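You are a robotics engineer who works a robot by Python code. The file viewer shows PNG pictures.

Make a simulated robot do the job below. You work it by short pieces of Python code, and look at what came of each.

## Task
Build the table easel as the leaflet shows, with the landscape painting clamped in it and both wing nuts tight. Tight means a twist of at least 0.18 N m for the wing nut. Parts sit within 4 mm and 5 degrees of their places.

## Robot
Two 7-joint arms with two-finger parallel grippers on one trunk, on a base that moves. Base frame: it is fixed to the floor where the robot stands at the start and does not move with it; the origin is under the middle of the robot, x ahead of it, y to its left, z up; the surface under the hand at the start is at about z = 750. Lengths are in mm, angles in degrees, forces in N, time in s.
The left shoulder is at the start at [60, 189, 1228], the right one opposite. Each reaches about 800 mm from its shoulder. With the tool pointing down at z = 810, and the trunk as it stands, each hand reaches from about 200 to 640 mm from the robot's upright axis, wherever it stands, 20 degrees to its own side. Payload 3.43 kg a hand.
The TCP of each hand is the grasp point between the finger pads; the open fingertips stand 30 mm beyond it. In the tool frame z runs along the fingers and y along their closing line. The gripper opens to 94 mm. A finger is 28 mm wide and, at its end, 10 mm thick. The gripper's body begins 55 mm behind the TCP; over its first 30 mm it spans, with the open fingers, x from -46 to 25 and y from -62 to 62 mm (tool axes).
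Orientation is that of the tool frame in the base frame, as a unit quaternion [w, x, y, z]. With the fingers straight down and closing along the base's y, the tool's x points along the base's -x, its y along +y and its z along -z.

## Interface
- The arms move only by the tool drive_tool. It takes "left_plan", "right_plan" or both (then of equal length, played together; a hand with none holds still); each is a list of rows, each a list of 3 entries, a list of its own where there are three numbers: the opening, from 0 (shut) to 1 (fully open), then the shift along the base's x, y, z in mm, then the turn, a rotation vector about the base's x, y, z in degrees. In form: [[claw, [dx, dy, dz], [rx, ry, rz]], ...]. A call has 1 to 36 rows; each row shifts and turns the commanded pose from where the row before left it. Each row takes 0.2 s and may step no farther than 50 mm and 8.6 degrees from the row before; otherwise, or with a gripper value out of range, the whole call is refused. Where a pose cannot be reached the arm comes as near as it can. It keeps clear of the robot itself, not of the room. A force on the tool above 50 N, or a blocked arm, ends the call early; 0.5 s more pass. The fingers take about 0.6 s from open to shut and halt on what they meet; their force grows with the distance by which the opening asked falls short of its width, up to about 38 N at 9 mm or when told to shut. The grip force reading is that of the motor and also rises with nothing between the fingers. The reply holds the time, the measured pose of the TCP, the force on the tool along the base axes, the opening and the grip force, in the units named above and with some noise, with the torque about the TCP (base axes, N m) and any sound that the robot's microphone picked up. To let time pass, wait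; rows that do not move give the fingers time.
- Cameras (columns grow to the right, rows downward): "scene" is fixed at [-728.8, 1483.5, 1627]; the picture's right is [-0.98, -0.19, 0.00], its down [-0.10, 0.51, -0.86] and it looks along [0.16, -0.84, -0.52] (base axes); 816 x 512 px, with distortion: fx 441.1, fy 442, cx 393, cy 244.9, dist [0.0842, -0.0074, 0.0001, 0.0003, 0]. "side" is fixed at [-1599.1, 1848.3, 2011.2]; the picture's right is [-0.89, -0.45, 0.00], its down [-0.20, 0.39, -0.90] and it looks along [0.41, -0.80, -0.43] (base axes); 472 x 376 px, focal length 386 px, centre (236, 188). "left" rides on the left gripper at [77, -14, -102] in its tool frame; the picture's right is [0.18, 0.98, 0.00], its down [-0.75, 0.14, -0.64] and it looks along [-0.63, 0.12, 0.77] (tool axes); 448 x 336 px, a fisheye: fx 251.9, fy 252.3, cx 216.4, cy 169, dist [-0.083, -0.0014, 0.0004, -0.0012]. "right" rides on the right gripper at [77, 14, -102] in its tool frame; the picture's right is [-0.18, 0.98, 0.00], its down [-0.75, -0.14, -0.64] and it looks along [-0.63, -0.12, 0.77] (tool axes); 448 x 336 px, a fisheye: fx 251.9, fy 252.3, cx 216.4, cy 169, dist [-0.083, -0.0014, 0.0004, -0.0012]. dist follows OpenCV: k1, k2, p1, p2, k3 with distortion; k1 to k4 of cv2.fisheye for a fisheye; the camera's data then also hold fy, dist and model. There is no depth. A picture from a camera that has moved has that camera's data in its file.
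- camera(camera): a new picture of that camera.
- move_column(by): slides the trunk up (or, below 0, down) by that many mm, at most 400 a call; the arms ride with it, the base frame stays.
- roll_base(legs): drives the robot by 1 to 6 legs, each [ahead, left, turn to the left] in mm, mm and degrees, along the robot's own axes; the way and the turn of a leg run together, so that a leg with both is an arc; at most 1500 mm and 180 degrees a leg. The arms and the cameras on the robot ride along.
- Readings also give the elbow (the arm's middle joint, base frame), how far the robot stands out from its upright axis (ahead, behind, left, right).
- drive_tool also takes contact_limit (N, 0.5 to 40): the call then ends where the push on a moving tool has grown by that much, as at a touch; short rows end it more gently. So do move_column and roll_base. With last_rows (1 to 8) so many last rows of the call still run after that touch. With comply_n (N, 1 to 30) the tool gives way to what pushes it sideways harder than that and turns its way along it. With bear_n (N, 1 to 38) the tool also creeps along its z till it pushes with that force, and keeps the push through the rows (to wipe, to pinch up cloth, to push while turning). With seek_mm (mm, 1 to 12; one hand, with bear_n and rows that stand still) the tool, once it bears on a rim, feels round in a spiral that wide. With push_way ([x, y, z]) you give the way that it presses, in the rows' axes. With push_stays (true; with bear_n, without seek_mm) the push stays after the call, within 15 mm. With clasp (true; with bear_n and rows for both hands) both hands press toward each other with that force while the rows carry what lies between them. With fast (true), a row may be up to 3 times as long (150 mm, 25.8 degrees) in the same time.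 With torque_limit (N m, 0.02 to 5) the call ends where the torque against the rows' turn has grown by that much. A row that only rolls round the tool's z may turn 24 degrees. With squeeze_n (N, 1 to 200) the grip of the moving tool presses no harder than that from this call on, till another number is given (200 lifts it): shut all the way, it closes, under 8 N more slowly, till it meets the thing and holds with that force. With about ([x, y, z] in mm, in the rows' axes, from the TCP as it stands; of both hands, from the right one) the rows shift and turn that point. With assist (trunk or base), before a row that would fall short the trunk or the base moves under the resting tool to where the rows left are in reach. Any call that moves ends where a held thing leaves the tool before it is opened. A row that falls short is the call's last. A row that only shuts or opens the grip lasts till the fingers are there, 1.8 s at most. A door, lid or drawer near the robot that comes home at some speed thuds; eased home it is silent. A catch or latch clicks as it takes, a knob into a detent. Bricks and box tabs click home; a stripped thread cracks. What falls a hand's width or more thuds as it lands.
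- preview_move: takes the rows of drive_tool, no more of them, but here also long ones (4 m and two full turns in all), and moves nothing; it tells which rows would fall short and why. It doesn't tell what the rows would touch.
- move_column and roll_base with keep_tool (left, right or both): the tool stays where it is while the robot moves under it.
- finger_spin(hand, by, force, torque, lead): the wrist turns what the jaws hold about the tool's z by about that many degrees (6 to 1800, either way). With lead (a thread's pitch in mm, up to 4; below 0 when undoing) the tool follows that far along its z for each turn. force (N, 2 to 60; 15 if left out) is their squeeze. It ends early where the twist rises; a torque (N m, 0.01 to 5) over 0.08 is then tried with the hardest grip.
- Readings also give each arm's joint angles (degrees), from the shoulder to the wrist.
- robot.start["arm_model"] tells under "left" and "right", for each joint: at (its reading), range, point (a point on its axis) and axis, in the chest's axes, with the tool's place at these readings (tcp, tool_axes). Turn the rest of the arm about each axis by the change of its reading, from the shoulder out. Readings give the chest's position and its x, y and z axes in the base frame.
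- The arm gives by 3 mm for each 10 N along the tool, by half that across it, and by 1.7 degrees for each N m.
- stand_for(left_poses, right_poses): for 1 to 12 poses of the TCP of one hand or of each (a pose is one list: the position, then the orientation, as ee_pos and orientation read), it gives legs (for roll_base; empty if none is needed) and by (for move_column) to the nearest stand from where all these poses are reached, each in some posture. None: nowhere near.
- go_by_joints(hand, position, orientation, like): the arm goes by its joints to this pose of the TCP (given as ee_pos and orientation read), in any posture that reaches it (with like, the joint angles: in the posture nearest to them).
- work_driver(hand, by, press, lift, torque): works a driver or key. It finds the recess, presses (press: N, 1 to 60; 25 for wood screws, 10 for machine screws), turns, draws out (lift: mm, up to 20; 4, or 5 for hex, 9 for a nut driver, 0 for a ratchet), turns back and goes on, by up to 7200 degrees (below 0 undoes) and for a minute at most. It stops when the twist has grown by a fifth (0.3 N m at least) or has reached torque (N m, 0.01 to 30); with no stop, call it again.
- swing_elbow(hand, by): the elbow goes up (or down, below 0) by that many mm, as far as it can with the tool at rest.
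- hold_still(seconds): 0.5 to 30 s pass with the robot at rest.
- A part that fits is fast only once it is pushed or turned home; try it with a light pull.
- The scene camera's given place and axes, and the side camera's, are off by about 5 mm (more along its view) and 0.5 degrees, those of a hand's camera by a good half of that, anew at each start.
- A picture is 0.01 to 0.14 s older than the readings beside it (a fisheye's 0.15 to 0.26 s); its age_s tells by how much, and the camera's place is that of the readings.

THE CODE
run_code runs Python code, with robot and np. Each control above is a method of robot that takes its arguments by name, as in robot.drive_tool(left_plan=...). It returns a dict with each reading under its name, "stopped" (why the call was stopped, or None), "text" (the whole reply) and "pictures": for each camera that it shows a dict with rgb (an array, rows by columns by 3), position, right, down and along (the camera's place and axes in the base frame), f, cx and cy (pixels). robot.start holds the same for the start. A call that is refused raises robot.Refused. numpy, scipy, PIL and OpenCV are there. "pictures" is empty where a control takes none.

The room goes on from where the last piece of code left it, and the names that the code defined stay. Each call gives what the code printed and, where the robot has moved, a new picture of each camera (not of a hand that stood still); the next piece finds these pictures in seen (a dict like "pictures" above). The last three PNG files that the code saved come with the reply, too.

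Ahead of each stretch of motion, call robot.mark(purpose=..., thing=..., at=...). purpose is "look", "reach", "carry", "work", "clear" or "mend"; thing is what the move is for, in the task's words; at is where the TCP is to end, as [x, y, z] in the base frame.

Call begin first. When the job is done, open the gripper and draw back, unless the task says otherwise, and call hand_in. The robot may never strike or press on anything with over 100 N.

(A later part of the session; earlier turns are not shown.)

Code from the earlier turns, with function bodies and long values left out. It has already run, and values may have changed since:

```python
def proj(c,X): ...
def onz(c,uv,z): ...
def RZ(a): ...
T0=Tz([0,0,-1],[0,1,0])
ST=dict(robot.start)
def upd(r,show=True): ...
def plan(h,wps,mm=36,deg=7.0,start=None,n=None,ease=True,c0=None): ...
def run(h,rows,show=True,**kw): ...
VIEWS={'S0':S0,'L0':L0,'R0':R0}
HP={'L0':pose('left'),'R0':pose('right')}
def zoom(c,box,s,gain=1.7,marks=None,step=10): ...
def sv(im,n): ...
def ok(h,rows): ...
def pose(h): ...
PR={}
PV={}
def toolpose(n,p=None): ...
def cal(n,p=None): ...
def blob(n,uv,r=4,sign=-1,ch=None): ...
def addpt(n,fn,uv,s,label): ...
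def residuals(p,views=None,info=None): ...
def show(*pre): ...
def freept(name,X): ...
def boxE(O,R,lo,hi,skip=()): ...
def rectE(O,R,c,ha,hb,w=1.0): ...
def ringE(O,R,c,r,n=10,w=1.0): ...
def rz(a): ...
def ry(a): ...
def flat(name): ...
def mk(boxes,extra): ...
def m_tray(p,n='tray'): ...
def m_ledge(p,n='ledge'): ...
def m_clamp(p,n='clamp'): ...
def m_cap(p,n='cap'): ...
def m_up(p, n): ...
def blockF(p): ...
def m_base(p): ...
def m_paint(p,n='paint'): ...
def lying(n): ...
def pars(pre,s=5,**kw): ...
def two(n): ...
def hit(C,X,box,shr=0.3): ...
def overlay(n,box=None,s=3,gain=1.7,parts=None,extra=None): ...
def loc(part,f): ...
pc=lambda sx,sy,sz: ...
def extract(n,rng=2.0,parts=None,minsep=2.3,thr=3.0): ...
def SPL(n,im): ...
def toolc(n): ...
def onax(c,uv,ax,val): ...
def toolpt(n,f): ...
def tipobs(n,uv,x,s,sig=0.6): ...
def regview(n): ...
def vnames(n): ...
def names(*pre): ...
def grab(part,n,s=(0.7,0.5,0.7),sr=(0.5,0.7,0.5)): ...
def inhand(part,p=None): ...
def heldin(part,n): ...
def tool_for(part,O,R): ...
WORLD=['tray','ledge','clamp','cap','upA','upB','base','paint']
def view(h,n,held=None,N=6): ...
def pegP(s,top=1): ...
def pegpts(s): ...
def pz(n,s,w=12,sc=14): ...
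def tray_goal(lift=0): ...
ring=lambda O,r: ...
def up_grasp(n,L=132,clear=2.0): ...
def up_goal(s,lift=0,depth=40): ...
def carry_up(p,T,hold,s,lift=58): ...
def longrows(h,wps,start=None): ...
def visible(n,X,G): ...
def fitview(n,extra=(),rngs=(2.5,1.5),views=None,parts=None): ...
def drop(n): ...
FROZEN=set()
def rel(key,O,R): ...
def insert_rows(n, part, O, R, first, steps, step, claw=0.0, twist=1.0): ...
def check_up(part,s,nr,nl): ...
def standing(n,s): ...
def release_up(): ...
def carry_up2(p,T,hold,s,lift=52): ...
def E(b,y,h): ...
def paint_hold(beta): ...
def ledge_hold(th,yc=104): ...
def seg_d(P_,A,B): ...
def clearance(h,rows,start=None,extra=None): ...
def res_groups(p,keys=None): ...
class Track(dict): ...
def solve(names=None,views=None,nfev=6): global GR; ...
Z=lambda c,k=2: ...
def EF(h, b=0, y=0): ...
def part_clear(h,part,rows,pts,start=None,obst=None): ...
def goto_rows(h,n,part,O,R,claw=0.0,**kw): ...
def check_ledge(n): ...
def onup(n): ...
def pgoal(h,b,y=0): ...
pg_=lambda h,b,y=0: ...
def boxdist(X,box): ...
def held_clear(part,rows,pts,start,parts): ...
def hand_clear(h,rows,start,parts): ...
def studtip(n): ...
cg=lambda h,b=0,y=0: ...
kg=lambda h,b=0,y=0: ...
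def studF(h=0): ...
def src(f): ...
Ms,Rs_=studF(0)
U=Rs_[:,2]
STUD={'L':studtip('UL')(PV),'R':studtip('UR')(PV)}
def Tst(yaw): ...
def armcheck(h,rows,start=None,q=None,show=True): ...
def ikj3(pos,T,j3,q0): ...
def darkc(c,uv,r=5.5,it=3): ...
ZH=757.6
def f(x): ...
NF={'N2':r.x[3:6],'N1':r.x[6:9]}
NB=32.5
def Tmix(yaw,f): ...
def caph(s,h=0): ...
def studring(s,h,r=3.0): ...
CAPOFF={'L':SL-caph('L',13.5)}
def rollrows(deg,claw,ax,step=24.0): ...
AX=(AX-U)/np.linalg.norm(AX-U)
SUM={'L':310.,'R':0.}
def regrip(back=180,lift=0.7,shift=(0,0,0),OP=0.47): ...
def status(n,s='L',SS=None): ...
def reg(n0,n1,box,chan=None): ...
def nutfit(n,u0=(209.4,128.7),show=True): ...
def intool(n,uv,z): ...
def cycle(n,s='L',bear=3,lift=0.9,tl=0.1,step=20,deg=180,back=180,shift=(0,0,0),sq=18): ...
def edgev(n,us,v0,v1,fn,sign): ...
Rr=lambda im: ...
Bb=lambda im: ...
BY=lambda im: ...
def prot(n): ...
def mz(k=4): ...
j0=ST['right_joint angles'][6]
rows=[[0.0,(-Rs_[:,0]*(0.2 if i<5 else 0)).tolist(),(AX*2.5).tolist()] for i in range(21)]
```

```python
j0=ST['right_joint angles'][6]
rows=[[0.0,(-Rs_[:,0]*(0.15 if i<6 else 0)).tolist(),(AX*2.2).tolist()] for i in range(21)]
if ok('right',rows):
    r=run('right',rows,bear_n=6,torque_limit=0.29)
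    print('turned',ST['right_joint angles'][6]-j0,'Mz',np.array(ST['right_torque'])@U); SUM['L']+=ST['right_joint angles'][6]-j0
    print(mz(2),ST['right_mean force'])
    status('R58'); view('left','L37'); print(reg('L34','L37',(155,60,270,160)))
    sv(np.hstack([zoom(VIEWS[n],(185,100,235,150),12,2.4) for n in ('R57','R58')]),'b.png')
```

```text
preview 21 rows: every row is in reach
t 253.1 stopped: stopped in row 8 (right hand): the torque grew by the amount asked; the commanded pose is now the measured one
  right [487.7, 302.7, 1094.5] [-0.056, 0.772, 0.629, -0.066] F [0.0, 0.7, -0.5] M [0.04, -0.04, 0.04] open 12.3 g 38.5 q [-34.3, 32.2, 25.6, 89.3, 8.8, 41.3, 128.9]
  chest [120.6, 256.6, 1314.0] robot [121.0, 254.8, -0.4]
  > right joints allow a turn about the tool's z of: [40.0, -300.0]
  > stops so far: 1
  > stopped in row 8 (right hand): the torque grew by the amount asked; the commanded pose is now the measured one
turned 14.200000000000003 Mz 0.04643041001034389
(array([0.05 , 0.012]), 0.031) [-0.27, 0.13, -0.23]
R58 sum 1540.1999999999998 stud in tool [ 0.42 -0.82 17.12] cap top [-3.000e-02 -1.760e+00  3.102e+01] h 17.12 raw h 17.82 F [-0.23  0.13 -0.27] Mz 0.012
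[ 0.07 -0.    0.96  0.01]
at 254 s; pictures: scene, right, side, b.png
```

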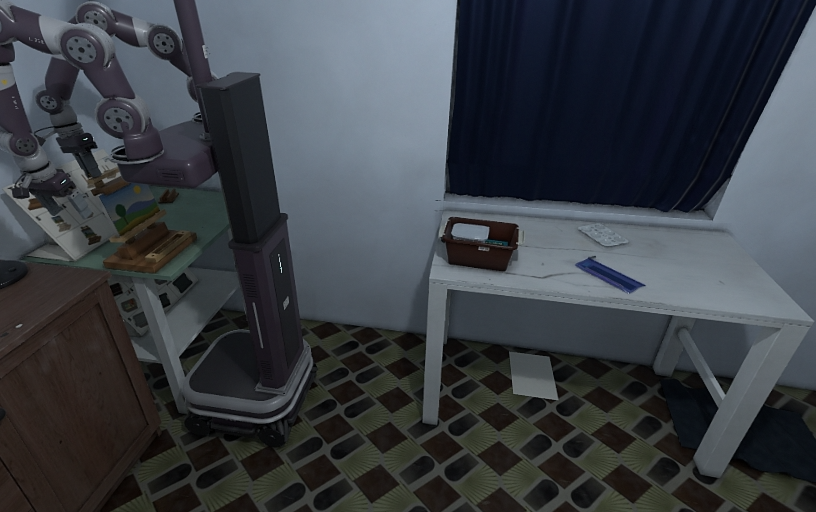

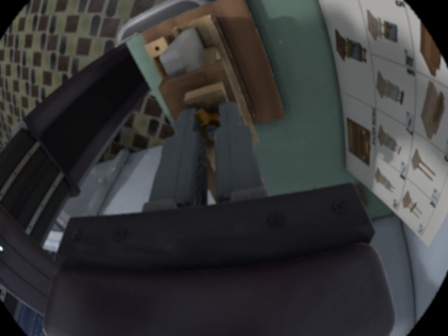

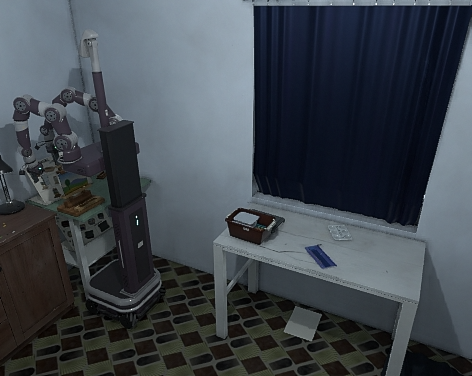

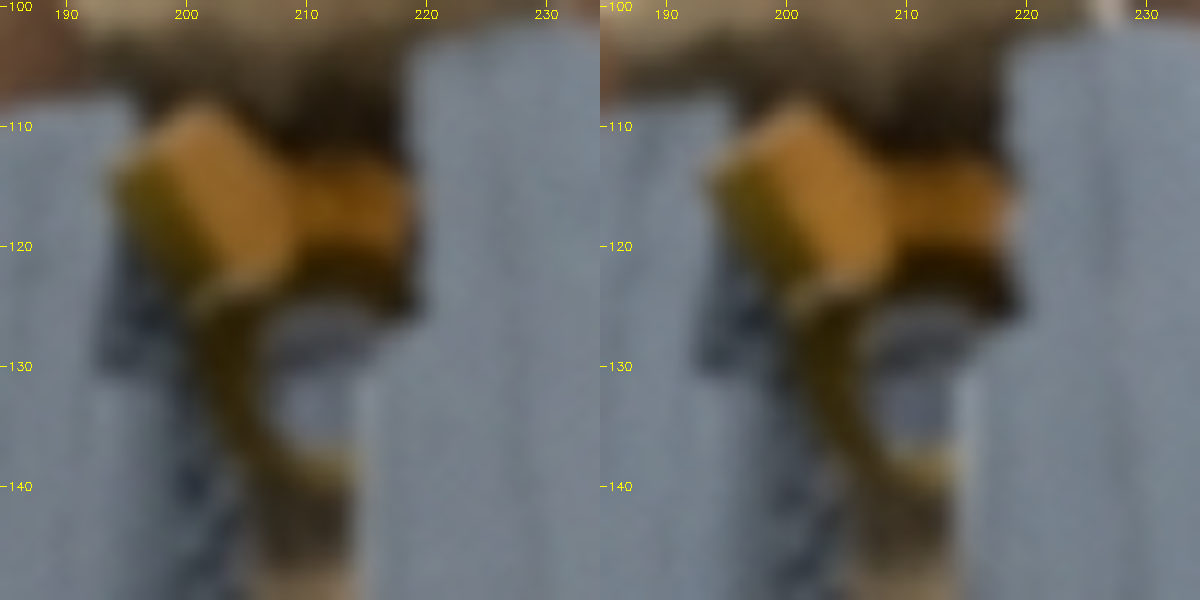

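```python
p,T=pose('right')
TN1=RZ(NF['N1'][2])@T0; g=np.array([*NF['N1'][:2],788.])
r1=[[0.32,[0,0,0],[0,0,0]]]+plan('right',[(p+U*32,T,0.32)],mm=16,c0=0.32,start=(p,T))
p1=p+U*32
r2=plan('right',[([488,215,1138],Tmix(-99,0.8),0.32),([455,60,1105],Tmix(-98,0.4)),([385,-170,905],RZ(-96)@T0),(g+[0,0,32],TN1),(g,TN1,0.3)],mm=42,deg=7,start=(p1,T),c0=0.32)
rows=r1+r2+Z(0.3,3)
o=armcheck('right',rows,show=False); print([x[2] for x in o]); print(o[-1]); print(hand_clear('right',rows,(p,T),WORLD))
if ok('right',rows):
    robot.mark(purpose='clear',thing='wing nut',at=p1.tolist())
    r=run('right',r1[:1],show=False)
    view('right','R59'); print('open',ST['right_opening'])
    if not r['stopped'] and ST['right_opening']>25:
        r=run('right',r1[1:],show=False)
        view('right','R60')
        robot.mark(purpose='reach',thing='wing nut',at=[g[0],g[1],782.])
        if not r['stopped']: r=run('right',r2+Z(0.3,3))
        print('rightmost y',ST['robot x, y, heading'][1]-ST['stands out'][3])
        view('right','R61'); c=cal('R61'); print(np.round(HP['R61'][0],1))
        uv=proj(c,np.array([[*NF['N1'][:2],ZH]]))[0]; print(uv); u=uv.astype(int)
        sv(zoom(c,(u[0]-50,u[1]-40,u[0]+50,u[1]+45),10,1.9,marks=[uv]),'a.png')
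        sv(np.hstack([zoom(VIEWS[n],(170,70,260,170),7,2.0) for n in ('R59','R60')]),'b.png')
```

```text
[68, 68, 68, 68, 68, 68, 68, 68, 68, 68, 43, 10, -23, -54, -84, -113, -141, -167, -195, -221, -227, -227, -227, -227, -227]
(array([ 362., -227.,  788.]), array([ 58.,  89.,   8.,  83., -24.,   0.,  61.]), -227, array([ 344., -197., 1263.]))
[1, 9, 16, 22, 27, 44, 35, 34, 49, 81, 101, 126, 136, 145, 158, 169, 188, 212, 240, 265, 264, 262, 262, 262, 262]
preview 25 rows: every row is in reach
open 30.2
t 260.5 stopped: None
  right [363.7, -227.9, 790.8] [-0.002, 0.738, 0.675, 0.0] F [-0.2, 0.9, -0.1] M [0.0, -0.02, 0.01] open 28.1 g 0.0 q [58.0, 93.9, 1.9, 84.2, -22.0, 0.2, 59.1]
  chest [119.2, 254.8, 1327.6] robot [121.0, 254.8, -0.4]
  > right joints allow a turn about the tool's z of: [300.0, -360.0]
  > stops so far: 1
rightmost y -292.2
[ 363.5 -227.9  789.7]
[209.91344764 122.32617004]
at 261 s; pictures: scene, right, side, a.png, b.png
```

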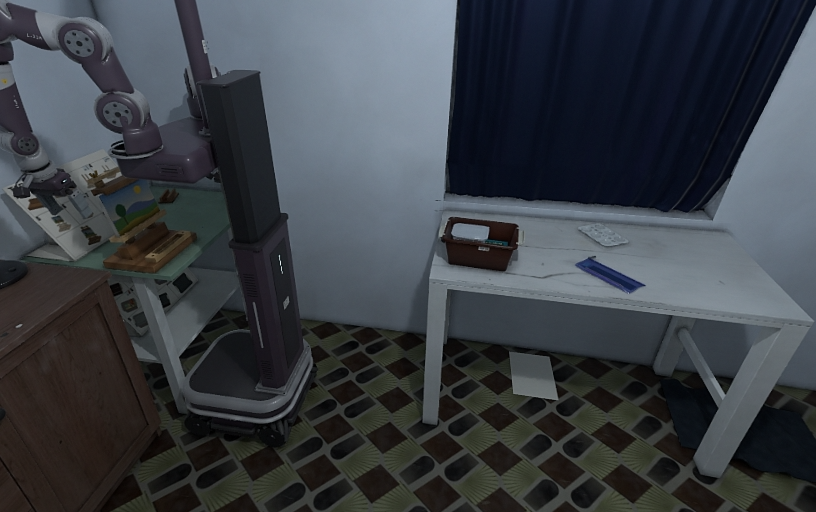

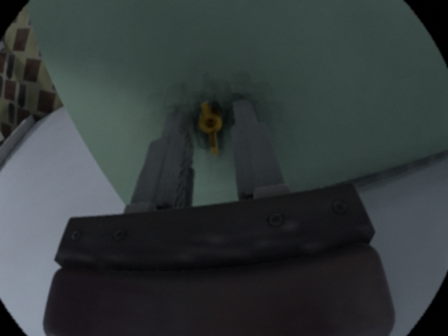

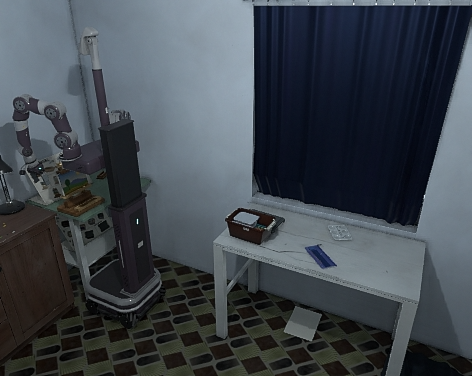

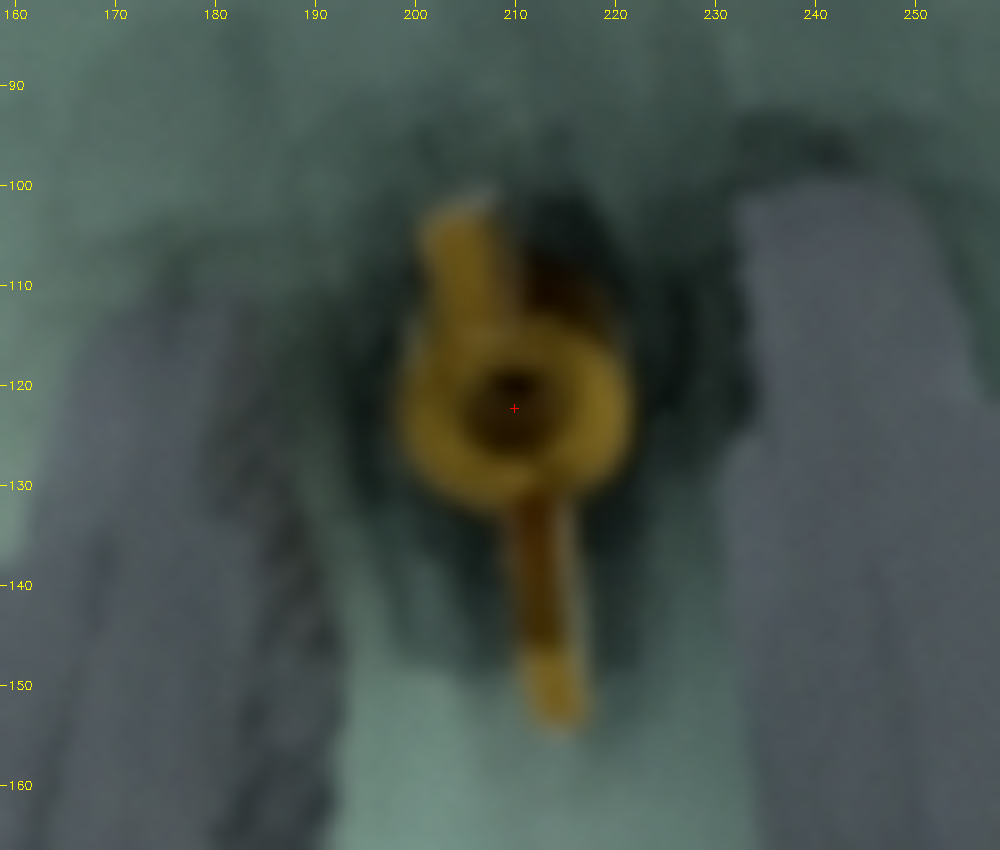

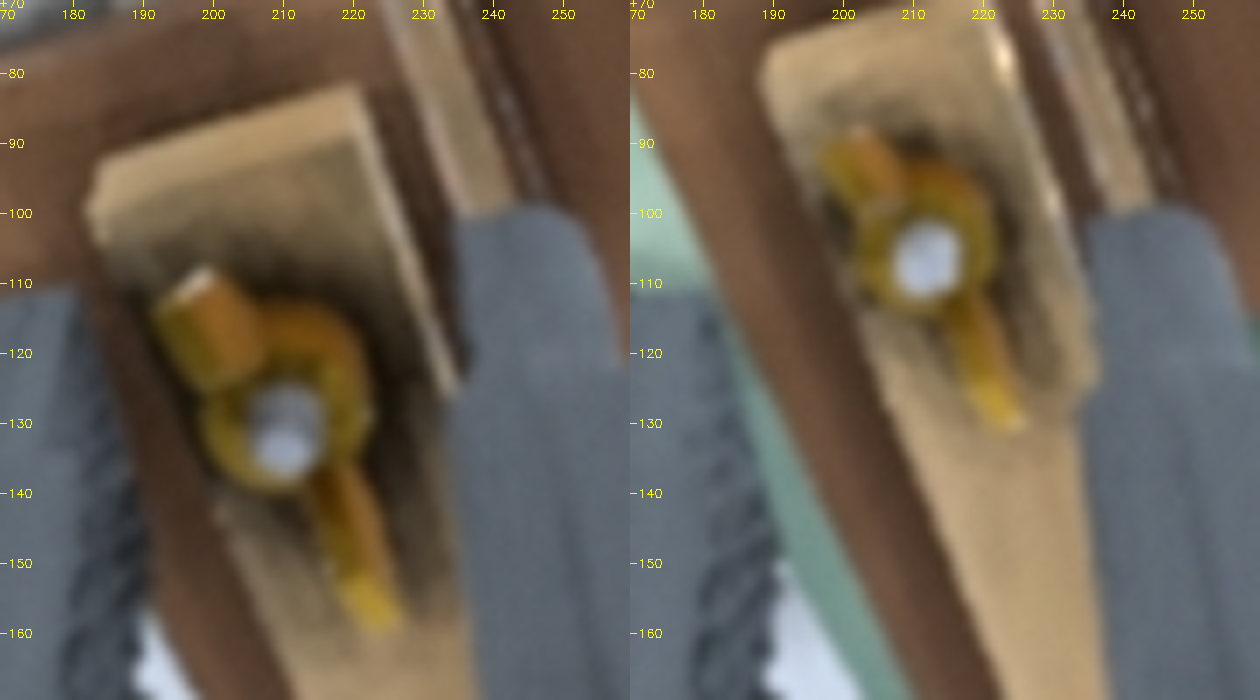

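```python
c=cal('R61'); t,T=toolpose('R61')
X=T.T@(onz(c,(210.0,122.5),ZH)-t); print('in tool',X)
a=onz(c,(204.3,102.0),ZH+9.7); b=onz(c,(214.4,154.6),ZH+9.7); print(T.T@(a-t),T.T@(b-t))
X[2]+=0.5  # mean of the two pose readings
dv=T@(X-np.array([0.25,0,24.8])); print(dv)
rows=[[0.3,(dv*0.55).tolist(),[0,0,0]],[0.27,(dv*0.45).tolist(),[0,0,0]]]+Z(0.25,2)
r=run('right',rows,contact_limit=8)
view('right','R62'); c=cal('R62'); t,T=toolpose('R62'); print(np.round(t,1))
h2=darkc(c,(211.8,129.5),r=6.5); print(h2,T.T@(onz(c,h2,ZH)-t))
sv(np.hstack([zoom(VIEWS[n],(185,100,240,170),10,2.2) for n in ('R42','R62')]),'a.png')
```

```text
in tool [ 0.62680392 -1.05088594 32.08288123]
[19.28351174 -0.39029463 22.3766995 ] [-16.95869529  -1.63491516  22.38833299]
[-1.04892699  0.47045714 -7.77804634]
t 262.3 stopped: None
  right [363.0, -226.8, 781.0] [-0.004, 0.738, 0.675, -0.001] F [0.3, 0.1, -0.1] M [-0.03, 0.0, 0.0] open 23.3 g 0.1 q [57.9, 96.1, 0.4, 83.3, -21.7, 0.5, 58.8]
  chest [119.2, 254.8, 1327.6] robot [121.0, 254.8, -0.4]
  > right joints allow a turn about the tool's z of: [290.0, -360.0]
  > stops so far: 1
[ 363.  -226.8  781.2]
[212.60108294 130.85597893] [-0.5634024  0.3926702 23.5789355]
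at 262 s; pictures: scene, right, side, a.png
```

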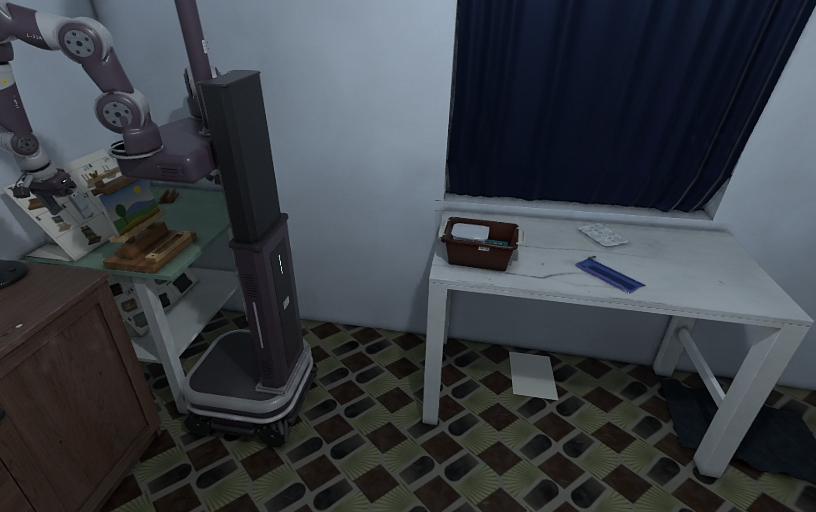

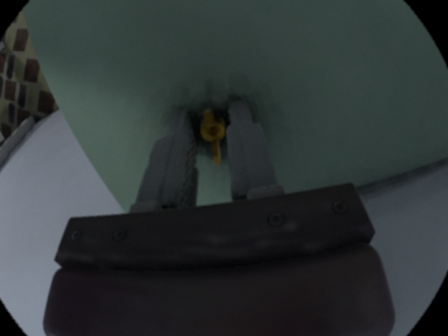

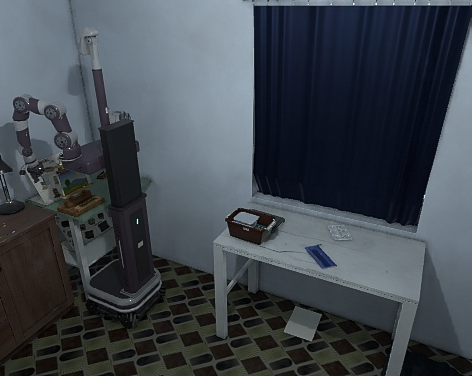

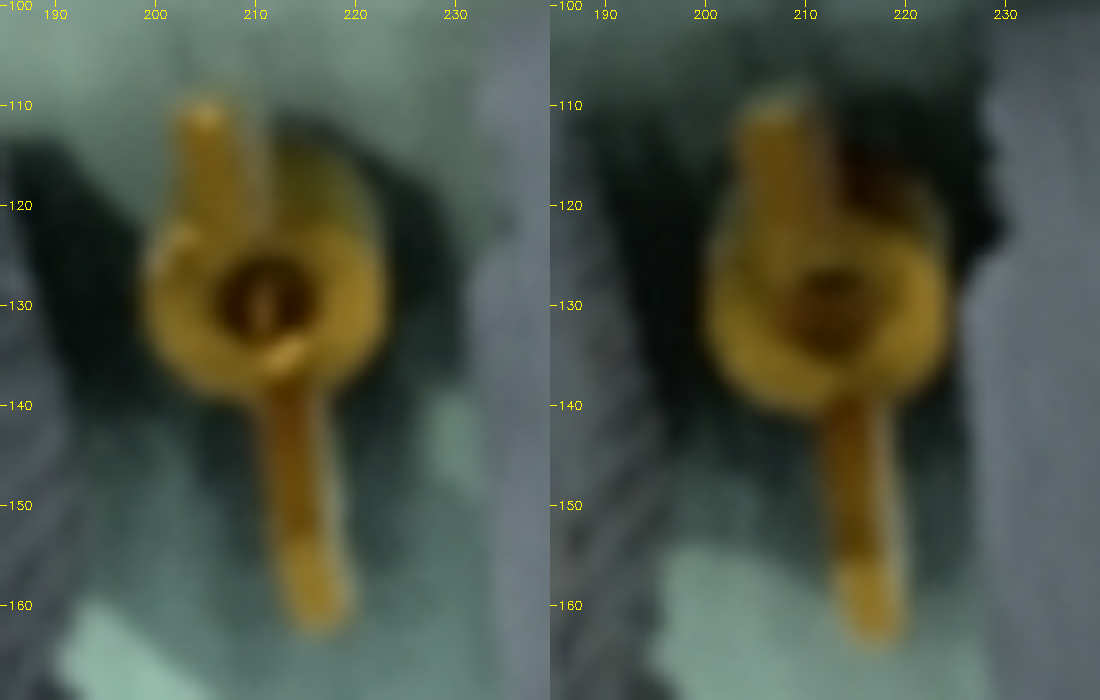

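```python
dv=T@np.array([-0.6,0.4,-0.9])
rows=[[0.2,dv.tolist(),[0,0,0]],[0.0,[0,0,0],[0,0,0]]]+Z(0.0,1)
r=run('right',rows,squeeze_n=30)
view('right','R63'); c=cal('R63'); t,T=toolpose('R63'); print(np.round(t,1))
h2=darkc(c,(211.8,129.5),r=6.0); print(h2,T.T@(onz(c,h2,ZH)-t))
sv(np.hstack([zoom(VIEWS[n],(185,100,240,170),10,2.6) for n in ('R43','R63')]),'a.png')
YW=176
SR=caph('R',13.5)+CAPOFF['L']; print(SR,STUD['R'])
goal=SR+U*(NB+27)
wps=[(t+[1,3,22],RZ(-93)@T0),([400,-140,935],Tmix(-25,0.1)),([440,-30,1060],Tmix(50,0.45)),([475,95,1130],Tmix(125,0.85)),(goal,Tst(YW))]
rows=plan('right',wps,mm=42,deg=8.3)
o=armcheck('right',rows,show=False); print([ (x[2]) for x in o]); print(o[-1])
print(hand_clear('right',rows,(t,T),WORLD)); ok('right',rows)
```

```text
t 263.4 stopped: None
  right [363.7, -228.9, 783.3] [-0.004, 0.738, 0.675, -0.001] F [0.2, 0.0, 0.7] M [0.03, -0.02, 0.0] open 13.1 g 26.5 q [57.9, 97.5, -2.5, 84.9, -21.0, 0.5, 58.1]
  chest [119.3, 254.9, 1327.6] robot [121.0, 254.8, -0.4]
  > right joints allow a turn about the tool's z of: [290.0, -360.0]
  > stops so far: 1
[ 364.9 -228.7  783.4]
[213.02828324 127.42811465] [ 0.44539451  0.83234899 25.74975426]
[ 482.86957111  191.12430148 1076.14464869] [ 481.12945386  190.96167261 1074.47672585]
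[-229, -225, -219, -212, -203, -193, -183, -172, -160, -148, -135, -122, -107, -93, -77, -61, -44, -29, -16, -3, 9, 17, 31, 45, 60, 66, 66, 66, 66, 66, 66, 66, 66, 66]
(array([ 493.,  191., 1135.]), array([ -20.,   46.,  -18.,  125.,    6.,   36., -161.]), 66, array([ 385.,  139., 1562.]))
[261, 255, 252, 247, 244, 242, 243, 245, 233, 224, 215, 203, 189, 178, 170, 163, 160, 158, 148, 137, 128, 121, 115, 107, 95, 82, 70, 58, 48, 42, 36, 32, 32, 32]
preview 34 rows: every row is in reach
at 263 s; pictures: scene, right, side, a.png
```

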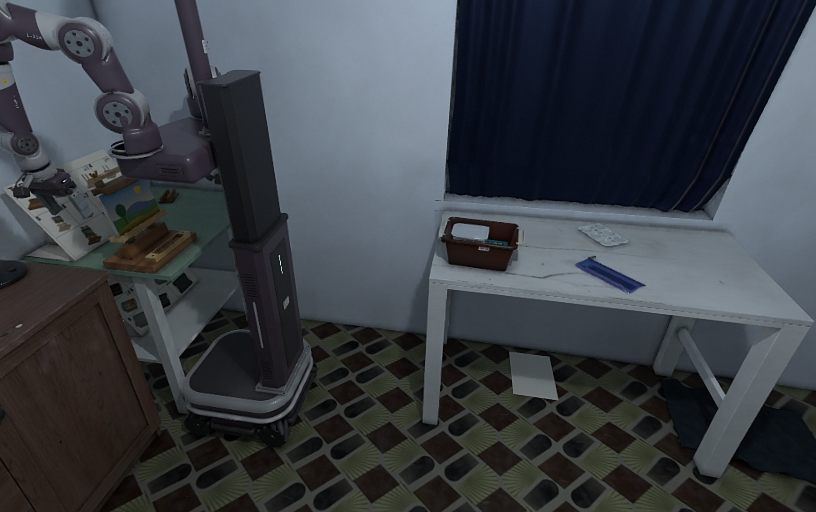

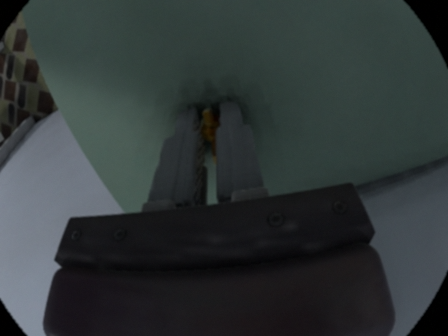

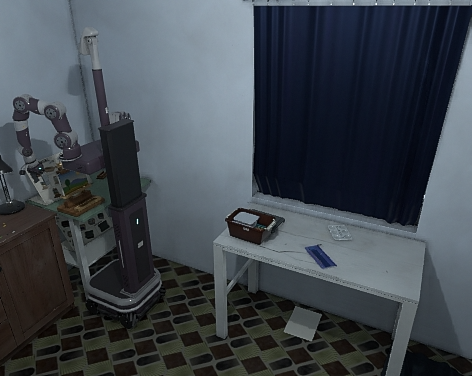

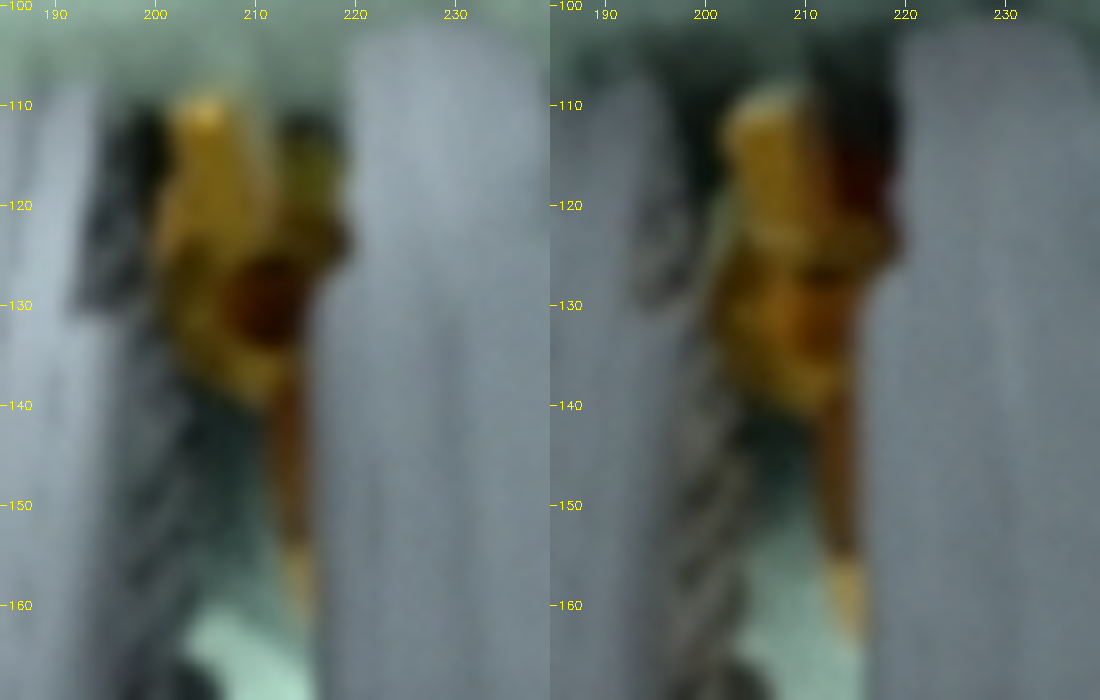

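```python
robot.mark(purpose='carry',thing='wing nut',at=(SR+U*NB).tolist())
r=run('right',rows)
upd(robot.hold_still(seconds=1.0),['right'])
view('right','R64'); print(np.round(HP['R64'][0],1),np.round(goal,1))
pars('KS',s=1.0,h=228.8,b=0.5,y=-0.4,rx=0,ry=0,rz=0)
for rng in (2.5,1.5):
    extract('R64',rng); solve(names('R64','KS'),['R64'],nfev=8)
print({k:round(PV[k],2) for k in names('R64','KS')})
t,T=toolpose('R64'); c=cal('R64')
print('model stud tip in tool',T.T@(STUD['R']-t),' by cap',T.T@(caph('R',13.5)-t), 'axis',T.T@U)
print(proj(c,np.array([caph('R',0),caph('R',13.3)])))
sv(overlay('R64',s=2),'a.png')
sv(np.hstack([overlay('R64',(195,80,230,120),16,1.4,extra=np.vstack([studring('R',0),studring('R',13.3,2.2)])),zoom(c,(195,80,230,120),16,1.4)]),'b.png')
sv(np.hstack([zoom(VIEWS[n],(185,100,240,170),10,2.4) for n in ('R44','R64')]),'c.png')
```

```text
t 271.1 stopped: None
  right [491.6, 192.7, 1135.7] [0.005, 0.995, -0.041, -0.088] F [0.2, 0.7, -0.6] M [-0.01, -0.01, 0.01] open 13.1 g 26.4 q [-19.8, 36.3, 0.8, 116.6, 5.8, 35.9, -160.5]
  chest [120.9, 256.7, 1330.4] robot [121.0, 254.8, -0.4]
  > right joints allow a turn about the tool's z of: [330.0, -10.0]
  > stops so far: 1
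t 272.1 stopped: None
  right [491.9, 192.2, 1136.0] [0.005, 0.995, -0.041, -0.088] F [0.4, 0.1, 0.8] M [0.0, 0.04, 0.02] open 13.1 g 26.1 q [-19.7, 36.3, 0.7, 116.6, 5.7, 36.0, -160.5]
  chest [120.9, 256.6, 1330.4] robot [121.0, 254.8, -0.4]
  > stops so far: 1
[ 492.6  191.2 1135.1] [ 493.2  191.  1134.7]
{'KS.h': np.float64(228.93), 'KS.b': np.float64(0.32), 'KS.y': np.float64(-0.51), 'KS.rx': np.float64(0.18), 'KS.ry': np.float64(0.37), 'KS.rz': np.float64(-0.5), 'R64.tx': np.float64(-0.36), 'R64.rx': np.float64(0.11), 'R64.ty': np.float64(-0.13), 'R64.ry': np.float64(0.12), 'R64.tz': np.float64(-0.67), 'R64.rz': np.float64(0.29)}
model stud tip in tool [-1.87692022e-01  1.21137050e-02  6.09742300e+01]  by cap [-0.28905196  0.20143408 60.34500734] axis [-0.00530653  0.00397473 -0.99997802]
[[212.58754973  96.7973411 ]
 [212.56347537 104.09288876]]
at 272 s; pictures: scene, right, side, a.png, b.png, c.png
```

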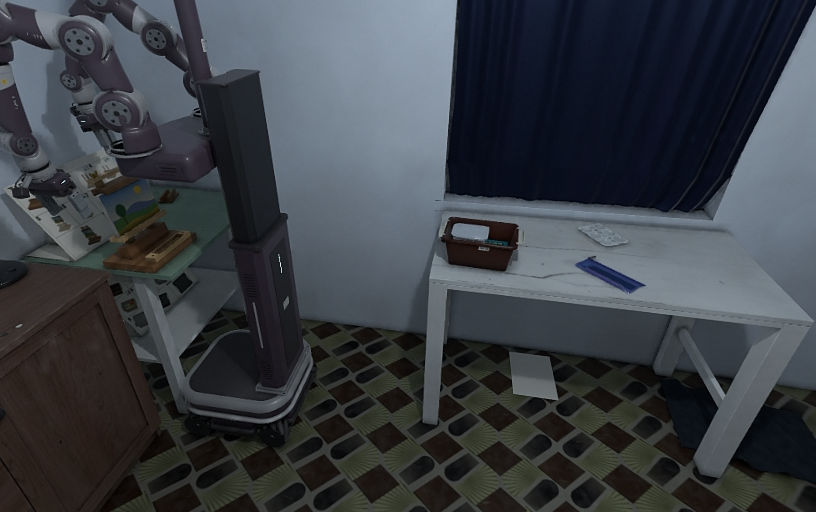

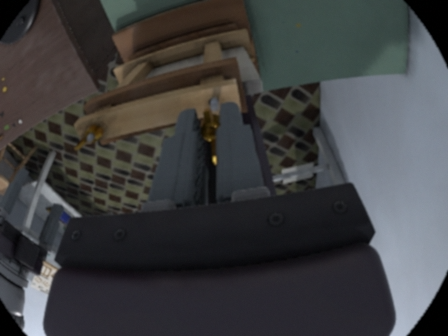

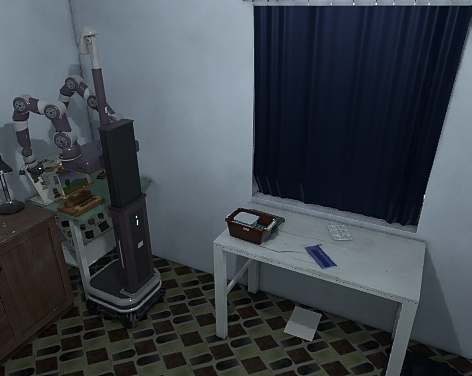

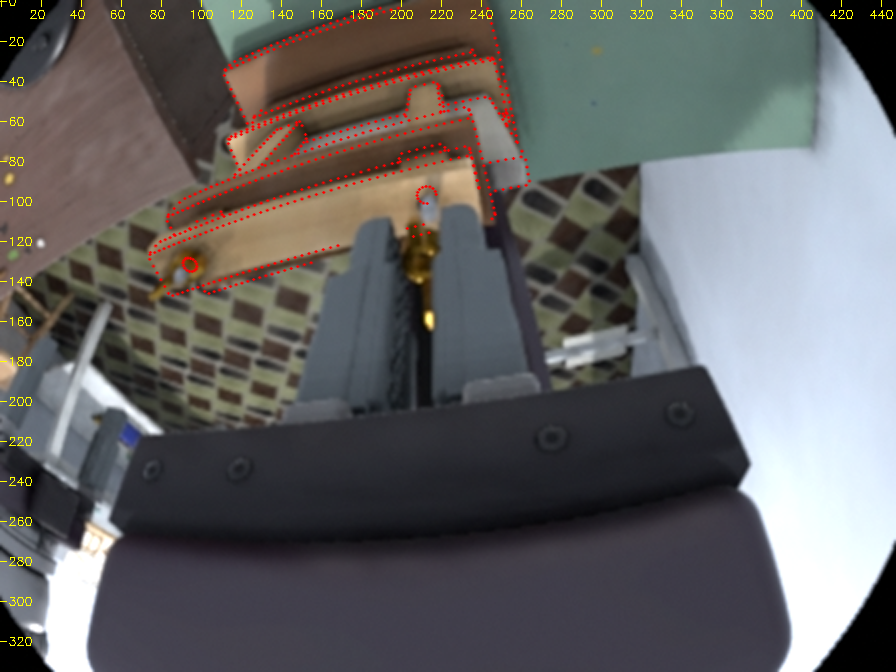

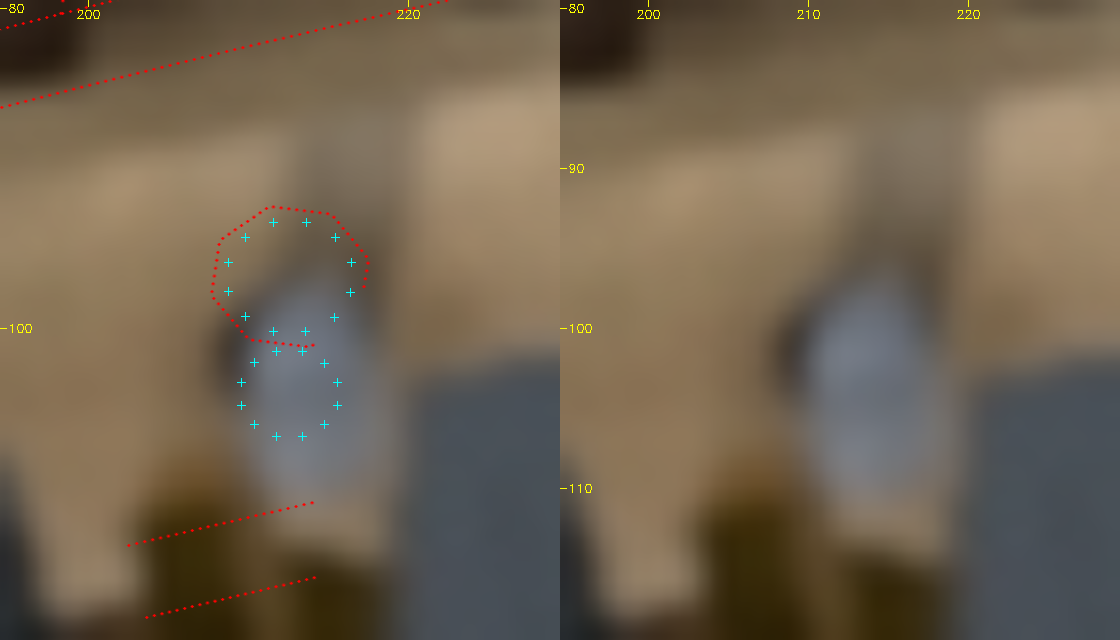

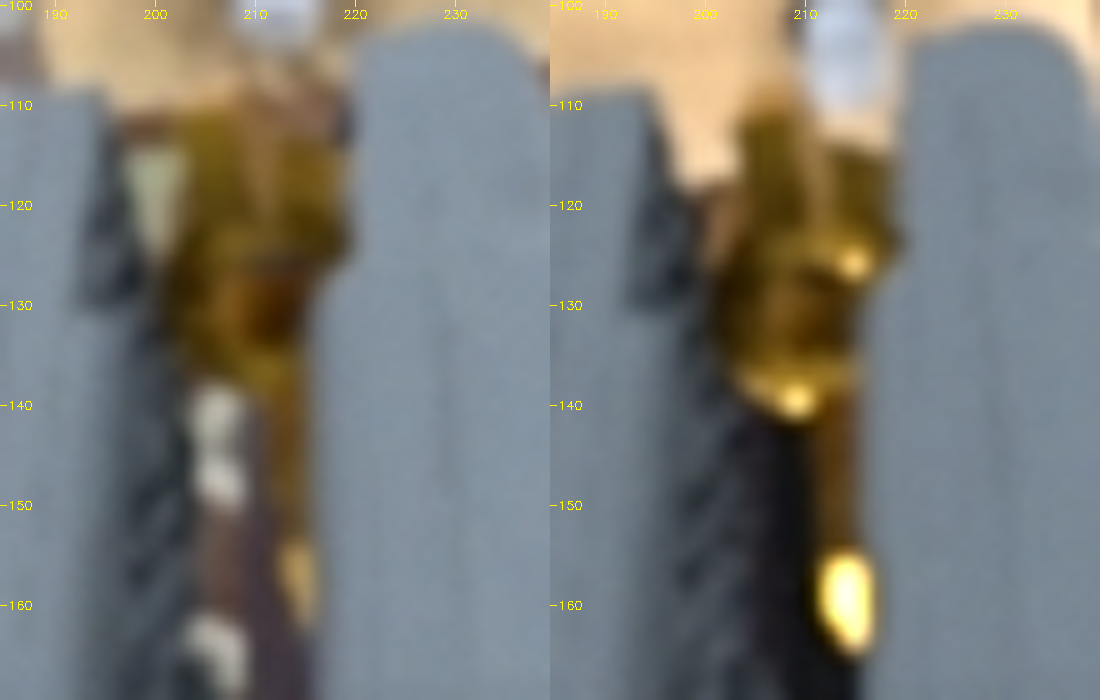

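```python
SAVE1=dict(PV)
print([k for k in PV if k.split('.')[0] in('UL','UR','CS','PS','LS')], [k for k in names('UL','UR','CS','PS','LS') if k in FROZEN])
print({k:round(PV[k],2) for k in names('UL','UR','CS','PS','LS')})
print({k:PR[k] for k in names('UL','UR','CS','PS')})
sv(zoom(VIEWS['R64'],(60,10,280,160),6,1.7,step=20),'a.png'); sv(overlay('R64',(60,10,280,160),6,1.7),'b.png')
```

```text
['UL.rx', 'UL.ry', 'UL.tx', 'UL.ty', 'UL.d', 'UR.rx', 'UR.ry', 'UR.tx', 'UR.ty', 'UR.d', 'LS.h', 'LS.b', 'LS.y', 'LS.rx', 'LS.ry', 'LS.rz', 'PS.h', 'PS.b', 'PS.y', 'PS.rx', 'PS.ry', 'PS.rz', 'CS.h', 'CS.b', 'CS.y', 'CS.rx', 'CS.ry', 'CS.rz'] []
{'UL.rx': np.float64(0.09), 'UL.ry': np.float64(0.39), 'UL.tx': np.float64(-0.14), 'UL.ty': np.float64(-0.14), 'UL.d': np.float64(40.16), 'UR.rx': np.float64(0.07), 'UR.ry': np.float64(0.31), 'UR.tx': np.float64(-0.03), 'UR.ty': np.float64(-0.03), 'UR.d': np.float64(40.92), 'LS.h': np.float64(28.05), 'LS.b': np.float64(0.03), 'LS.y': np.float64(-0.5), 'LS.rx': np.float64(-0.03), 'LS.ry': np.float64(-0.86), 'LS.rz': np.float64(-0.04), 'PS.h': np.float64(42.46), 'PS.b': np.float64(-18.99), 'PS.y': np.float64(-0.43), 'PS.rx': np.float64(0.4), 'PS.ry': np.float64(0.47), 'PS.rz': np.float64(-1.01), 'CS.h': 184.2, 'CS.b': 0.0, 'CS.y': 0.0, 'CS.rx': 0.0, 'CS.ry': 0.0, 'CS.rz': 0.0}
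{'UL.rx': (0, 0.1), 'UL.ry': (0, 0.6), 'UL.tx': (0, 0.15), 'UL.ty': (0, 0.15), 'UL.d': (40.3, 0.7), 'UR.rx': (0, 0.1), 'UR.ry': (0, 0.6), 'UR.tx': (0, 0.15), 'UR.ty': (0, 0.15), 'UR.d': (40.3, 0.7), 'PS.h': (43.25790652572324, 1.5), 'PS.b': (-16.3, 1.5), 'PS.y': (0.0, 1.5), 'PS.rx': (0.0, 1.5), 'PS.ry': (0.0, 1.5), 'PS.rz': (0.0, 1.5), 'CS.h': (184.2, 0.6), 'CS.b': (0.0, 0.6), 'CS.y': (0.0, 0.6), 'CS.rx': (0.0, 0.6), 'CS.ry': (0.0, 0.6), 'CS.rz': (0.0, 0.6)}
at 272 s; pictures: a.png, b.png
```

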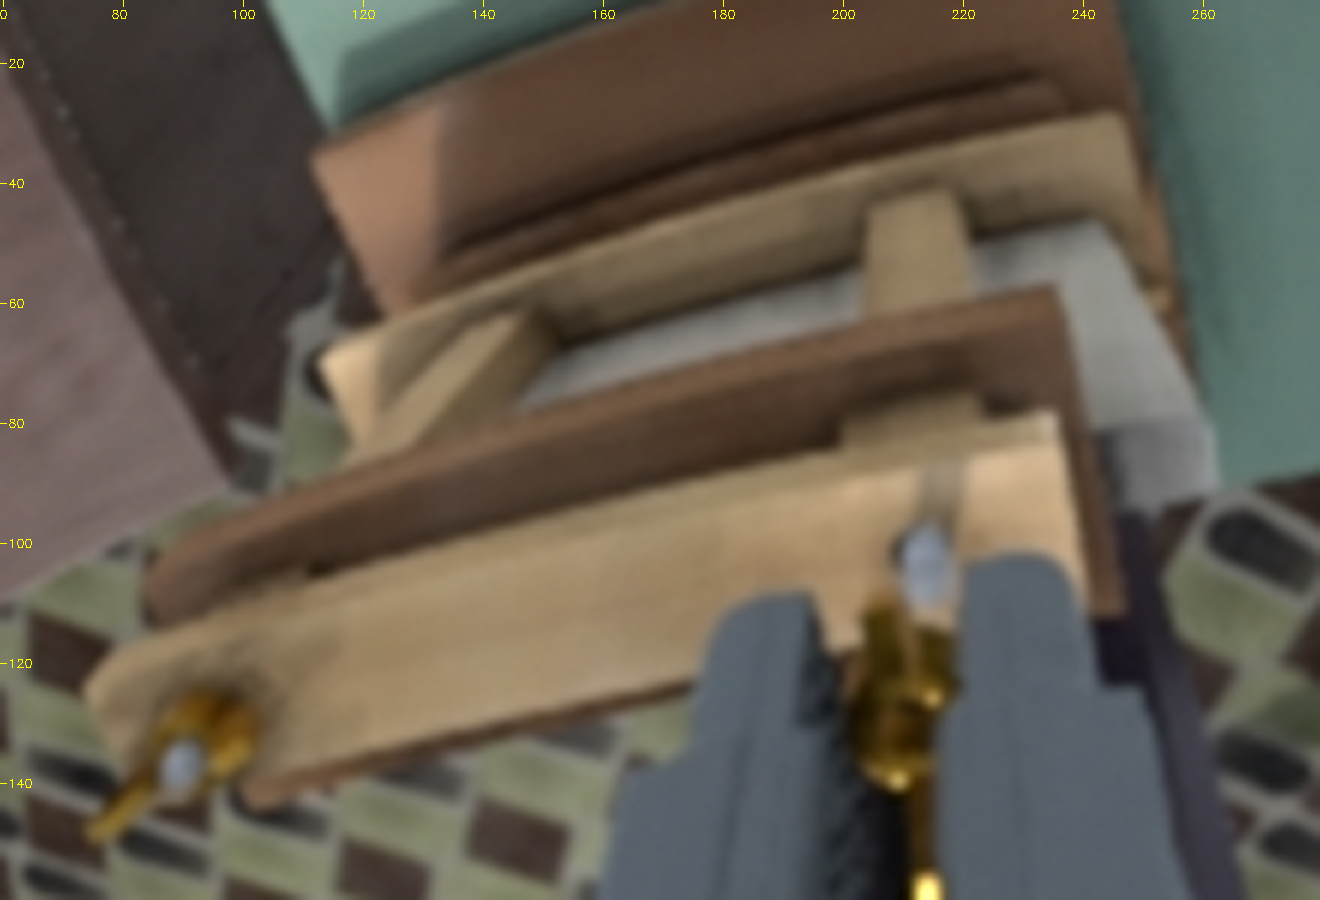

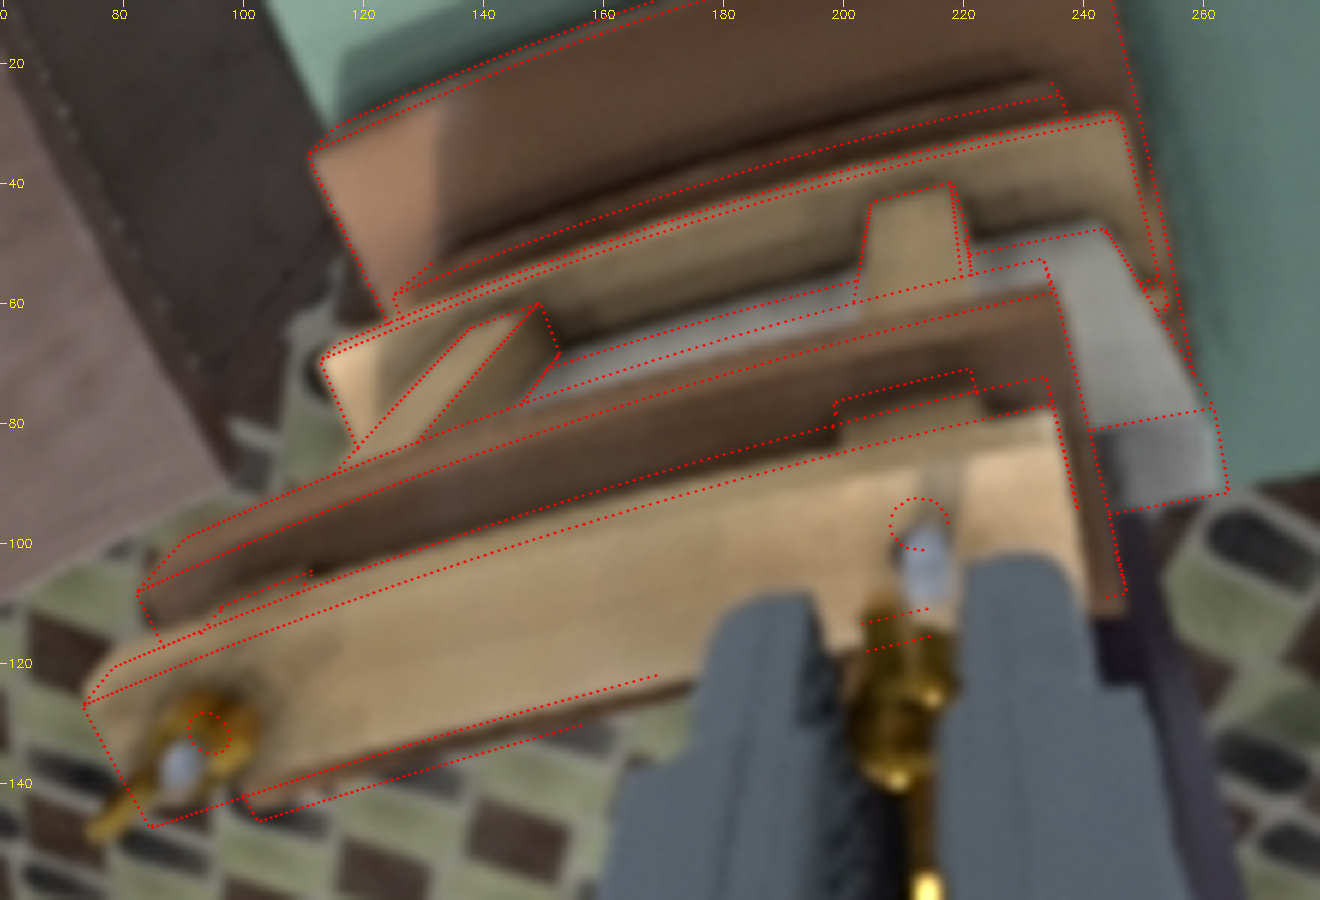

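```python
PV['UR.ry']=-0.45; PV['UL.ry']=0.55
pars('KS',s=1.5,h=228.8,b=0,y=-0.5,rx=0,ry=0,rz=-2.3); pars('CS',s=1.0,h=184.2,b=0,y=0,rx=0,ry=0,rz=-1.8); PV['PS.rz']=-1.8
for k in 'xyz': PV['R64.t'+k]=0; PV['R64.r'+k]=0
for rng in (2.5,2.0,1.5):
    extract('R64',rng); solve(names('R64','KS','CS','PS')+['UL.ry','UR.ry','UL.rx','UR.rx','LS.rz','LS.ry'],['R64'],nfev=8)
print({k:round(float(PV[k]),2) for k in names('R64','KS','CS','PS','UL','UR','LS')})
t,T=toolpose('R64'); c=cal('R64')
print('model stud tip in tool',T.T@(studtip('UR')(PV)-t),' by cap',T.T@(caph('R',13.5)-t), 'axis',T.T@U)
print(proj(c,np.array([caph('R',0),caph('R',13.3),studtip('UR')(PV)])))
sv(overlay('R64',(60,10,280,160),6,1.7),'a.png')
sv(np.hstack([overlay('R64',(195,80,230,120),16,1.4,extra=np.vstack([studring('R',0),studring('R',13.3,2.2)])),zoom(c,(195,80,230,120),16,1.4)]),'b.png')
im=c['rgb'].astype(float); b=im[...,2]-im[...,0]
print(np.round(b[94:115,212:217].mean(1))); print(np.round(b[104:108,206:222].mean(0)))
```

```text
{'UL.rx': -0.02, 'UL.ry': 0.92, 'UL.tx': -0.14, 'UL.ty': -0.14, 'UL.d': 40.16, 'UR.rx': 0.02, 'UR.ry': -0.36, 'UR.tx': -0.03, 'UR.ty': -0.03, 'UR.d': 40.92, 'LS.h': 28.05, 'LS.b': 0.03, 'LS.y': -0.5, 'LS.rx': -0.03, 'LS.ry': 0.0, 'LS.rz': -0.73, 'PS.h': 43.47, 'PS.b': -15.39, 'PS.y': 0.61, 'PS.rx': 0.34, 'PS.ry': -0.45, 'PS.rz': -1.36, 'CS.h': 185.05, 'CS.b': -0.15, 'CS.y': 0.04, 'CS.rx': 0.74, 'CS.ry': -0.1, 'CS.rz': -2.35, 'KS.h': 228.63, 'KS.b': -0.14, 'KS.y': 0.12, 'KS.rx': 0.49, 'KS.ry': -0.16, 'KS.rz': -4.05, 'R64.tx': -0.16, 'R64.rx': 0.04, 'R64.ty': 0.12, 'R64.ry': -0.01, 'R64.tz': -0.54, 'R64.rz': 0.05}
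model stud tip in tool [-3.94912519  0.2433848  61.16316473]  by cap [-4.88876453e+00  5.22770723e-02  6.11301589e+01] axis [-0.00296246  0.00430436 -0.99998635]
[[213.5279057  101.73060919]
 [213.56437325 109.22857905]
 [213.58230706 108.15828326]]
[-24. -22. -17. -10.  -2.   5.  10.  11.  11.  11.  10.   9.   8.   7.
   5.   0.  -8. -18. -26. -29. -29.]
[-35. -32. -27. -18.  -7.   2.   8.   9.   9.   9.   7.   3.  -4.  -8.
  -6.  -0.]
at 272 s; pictures: a.png, b.png
```

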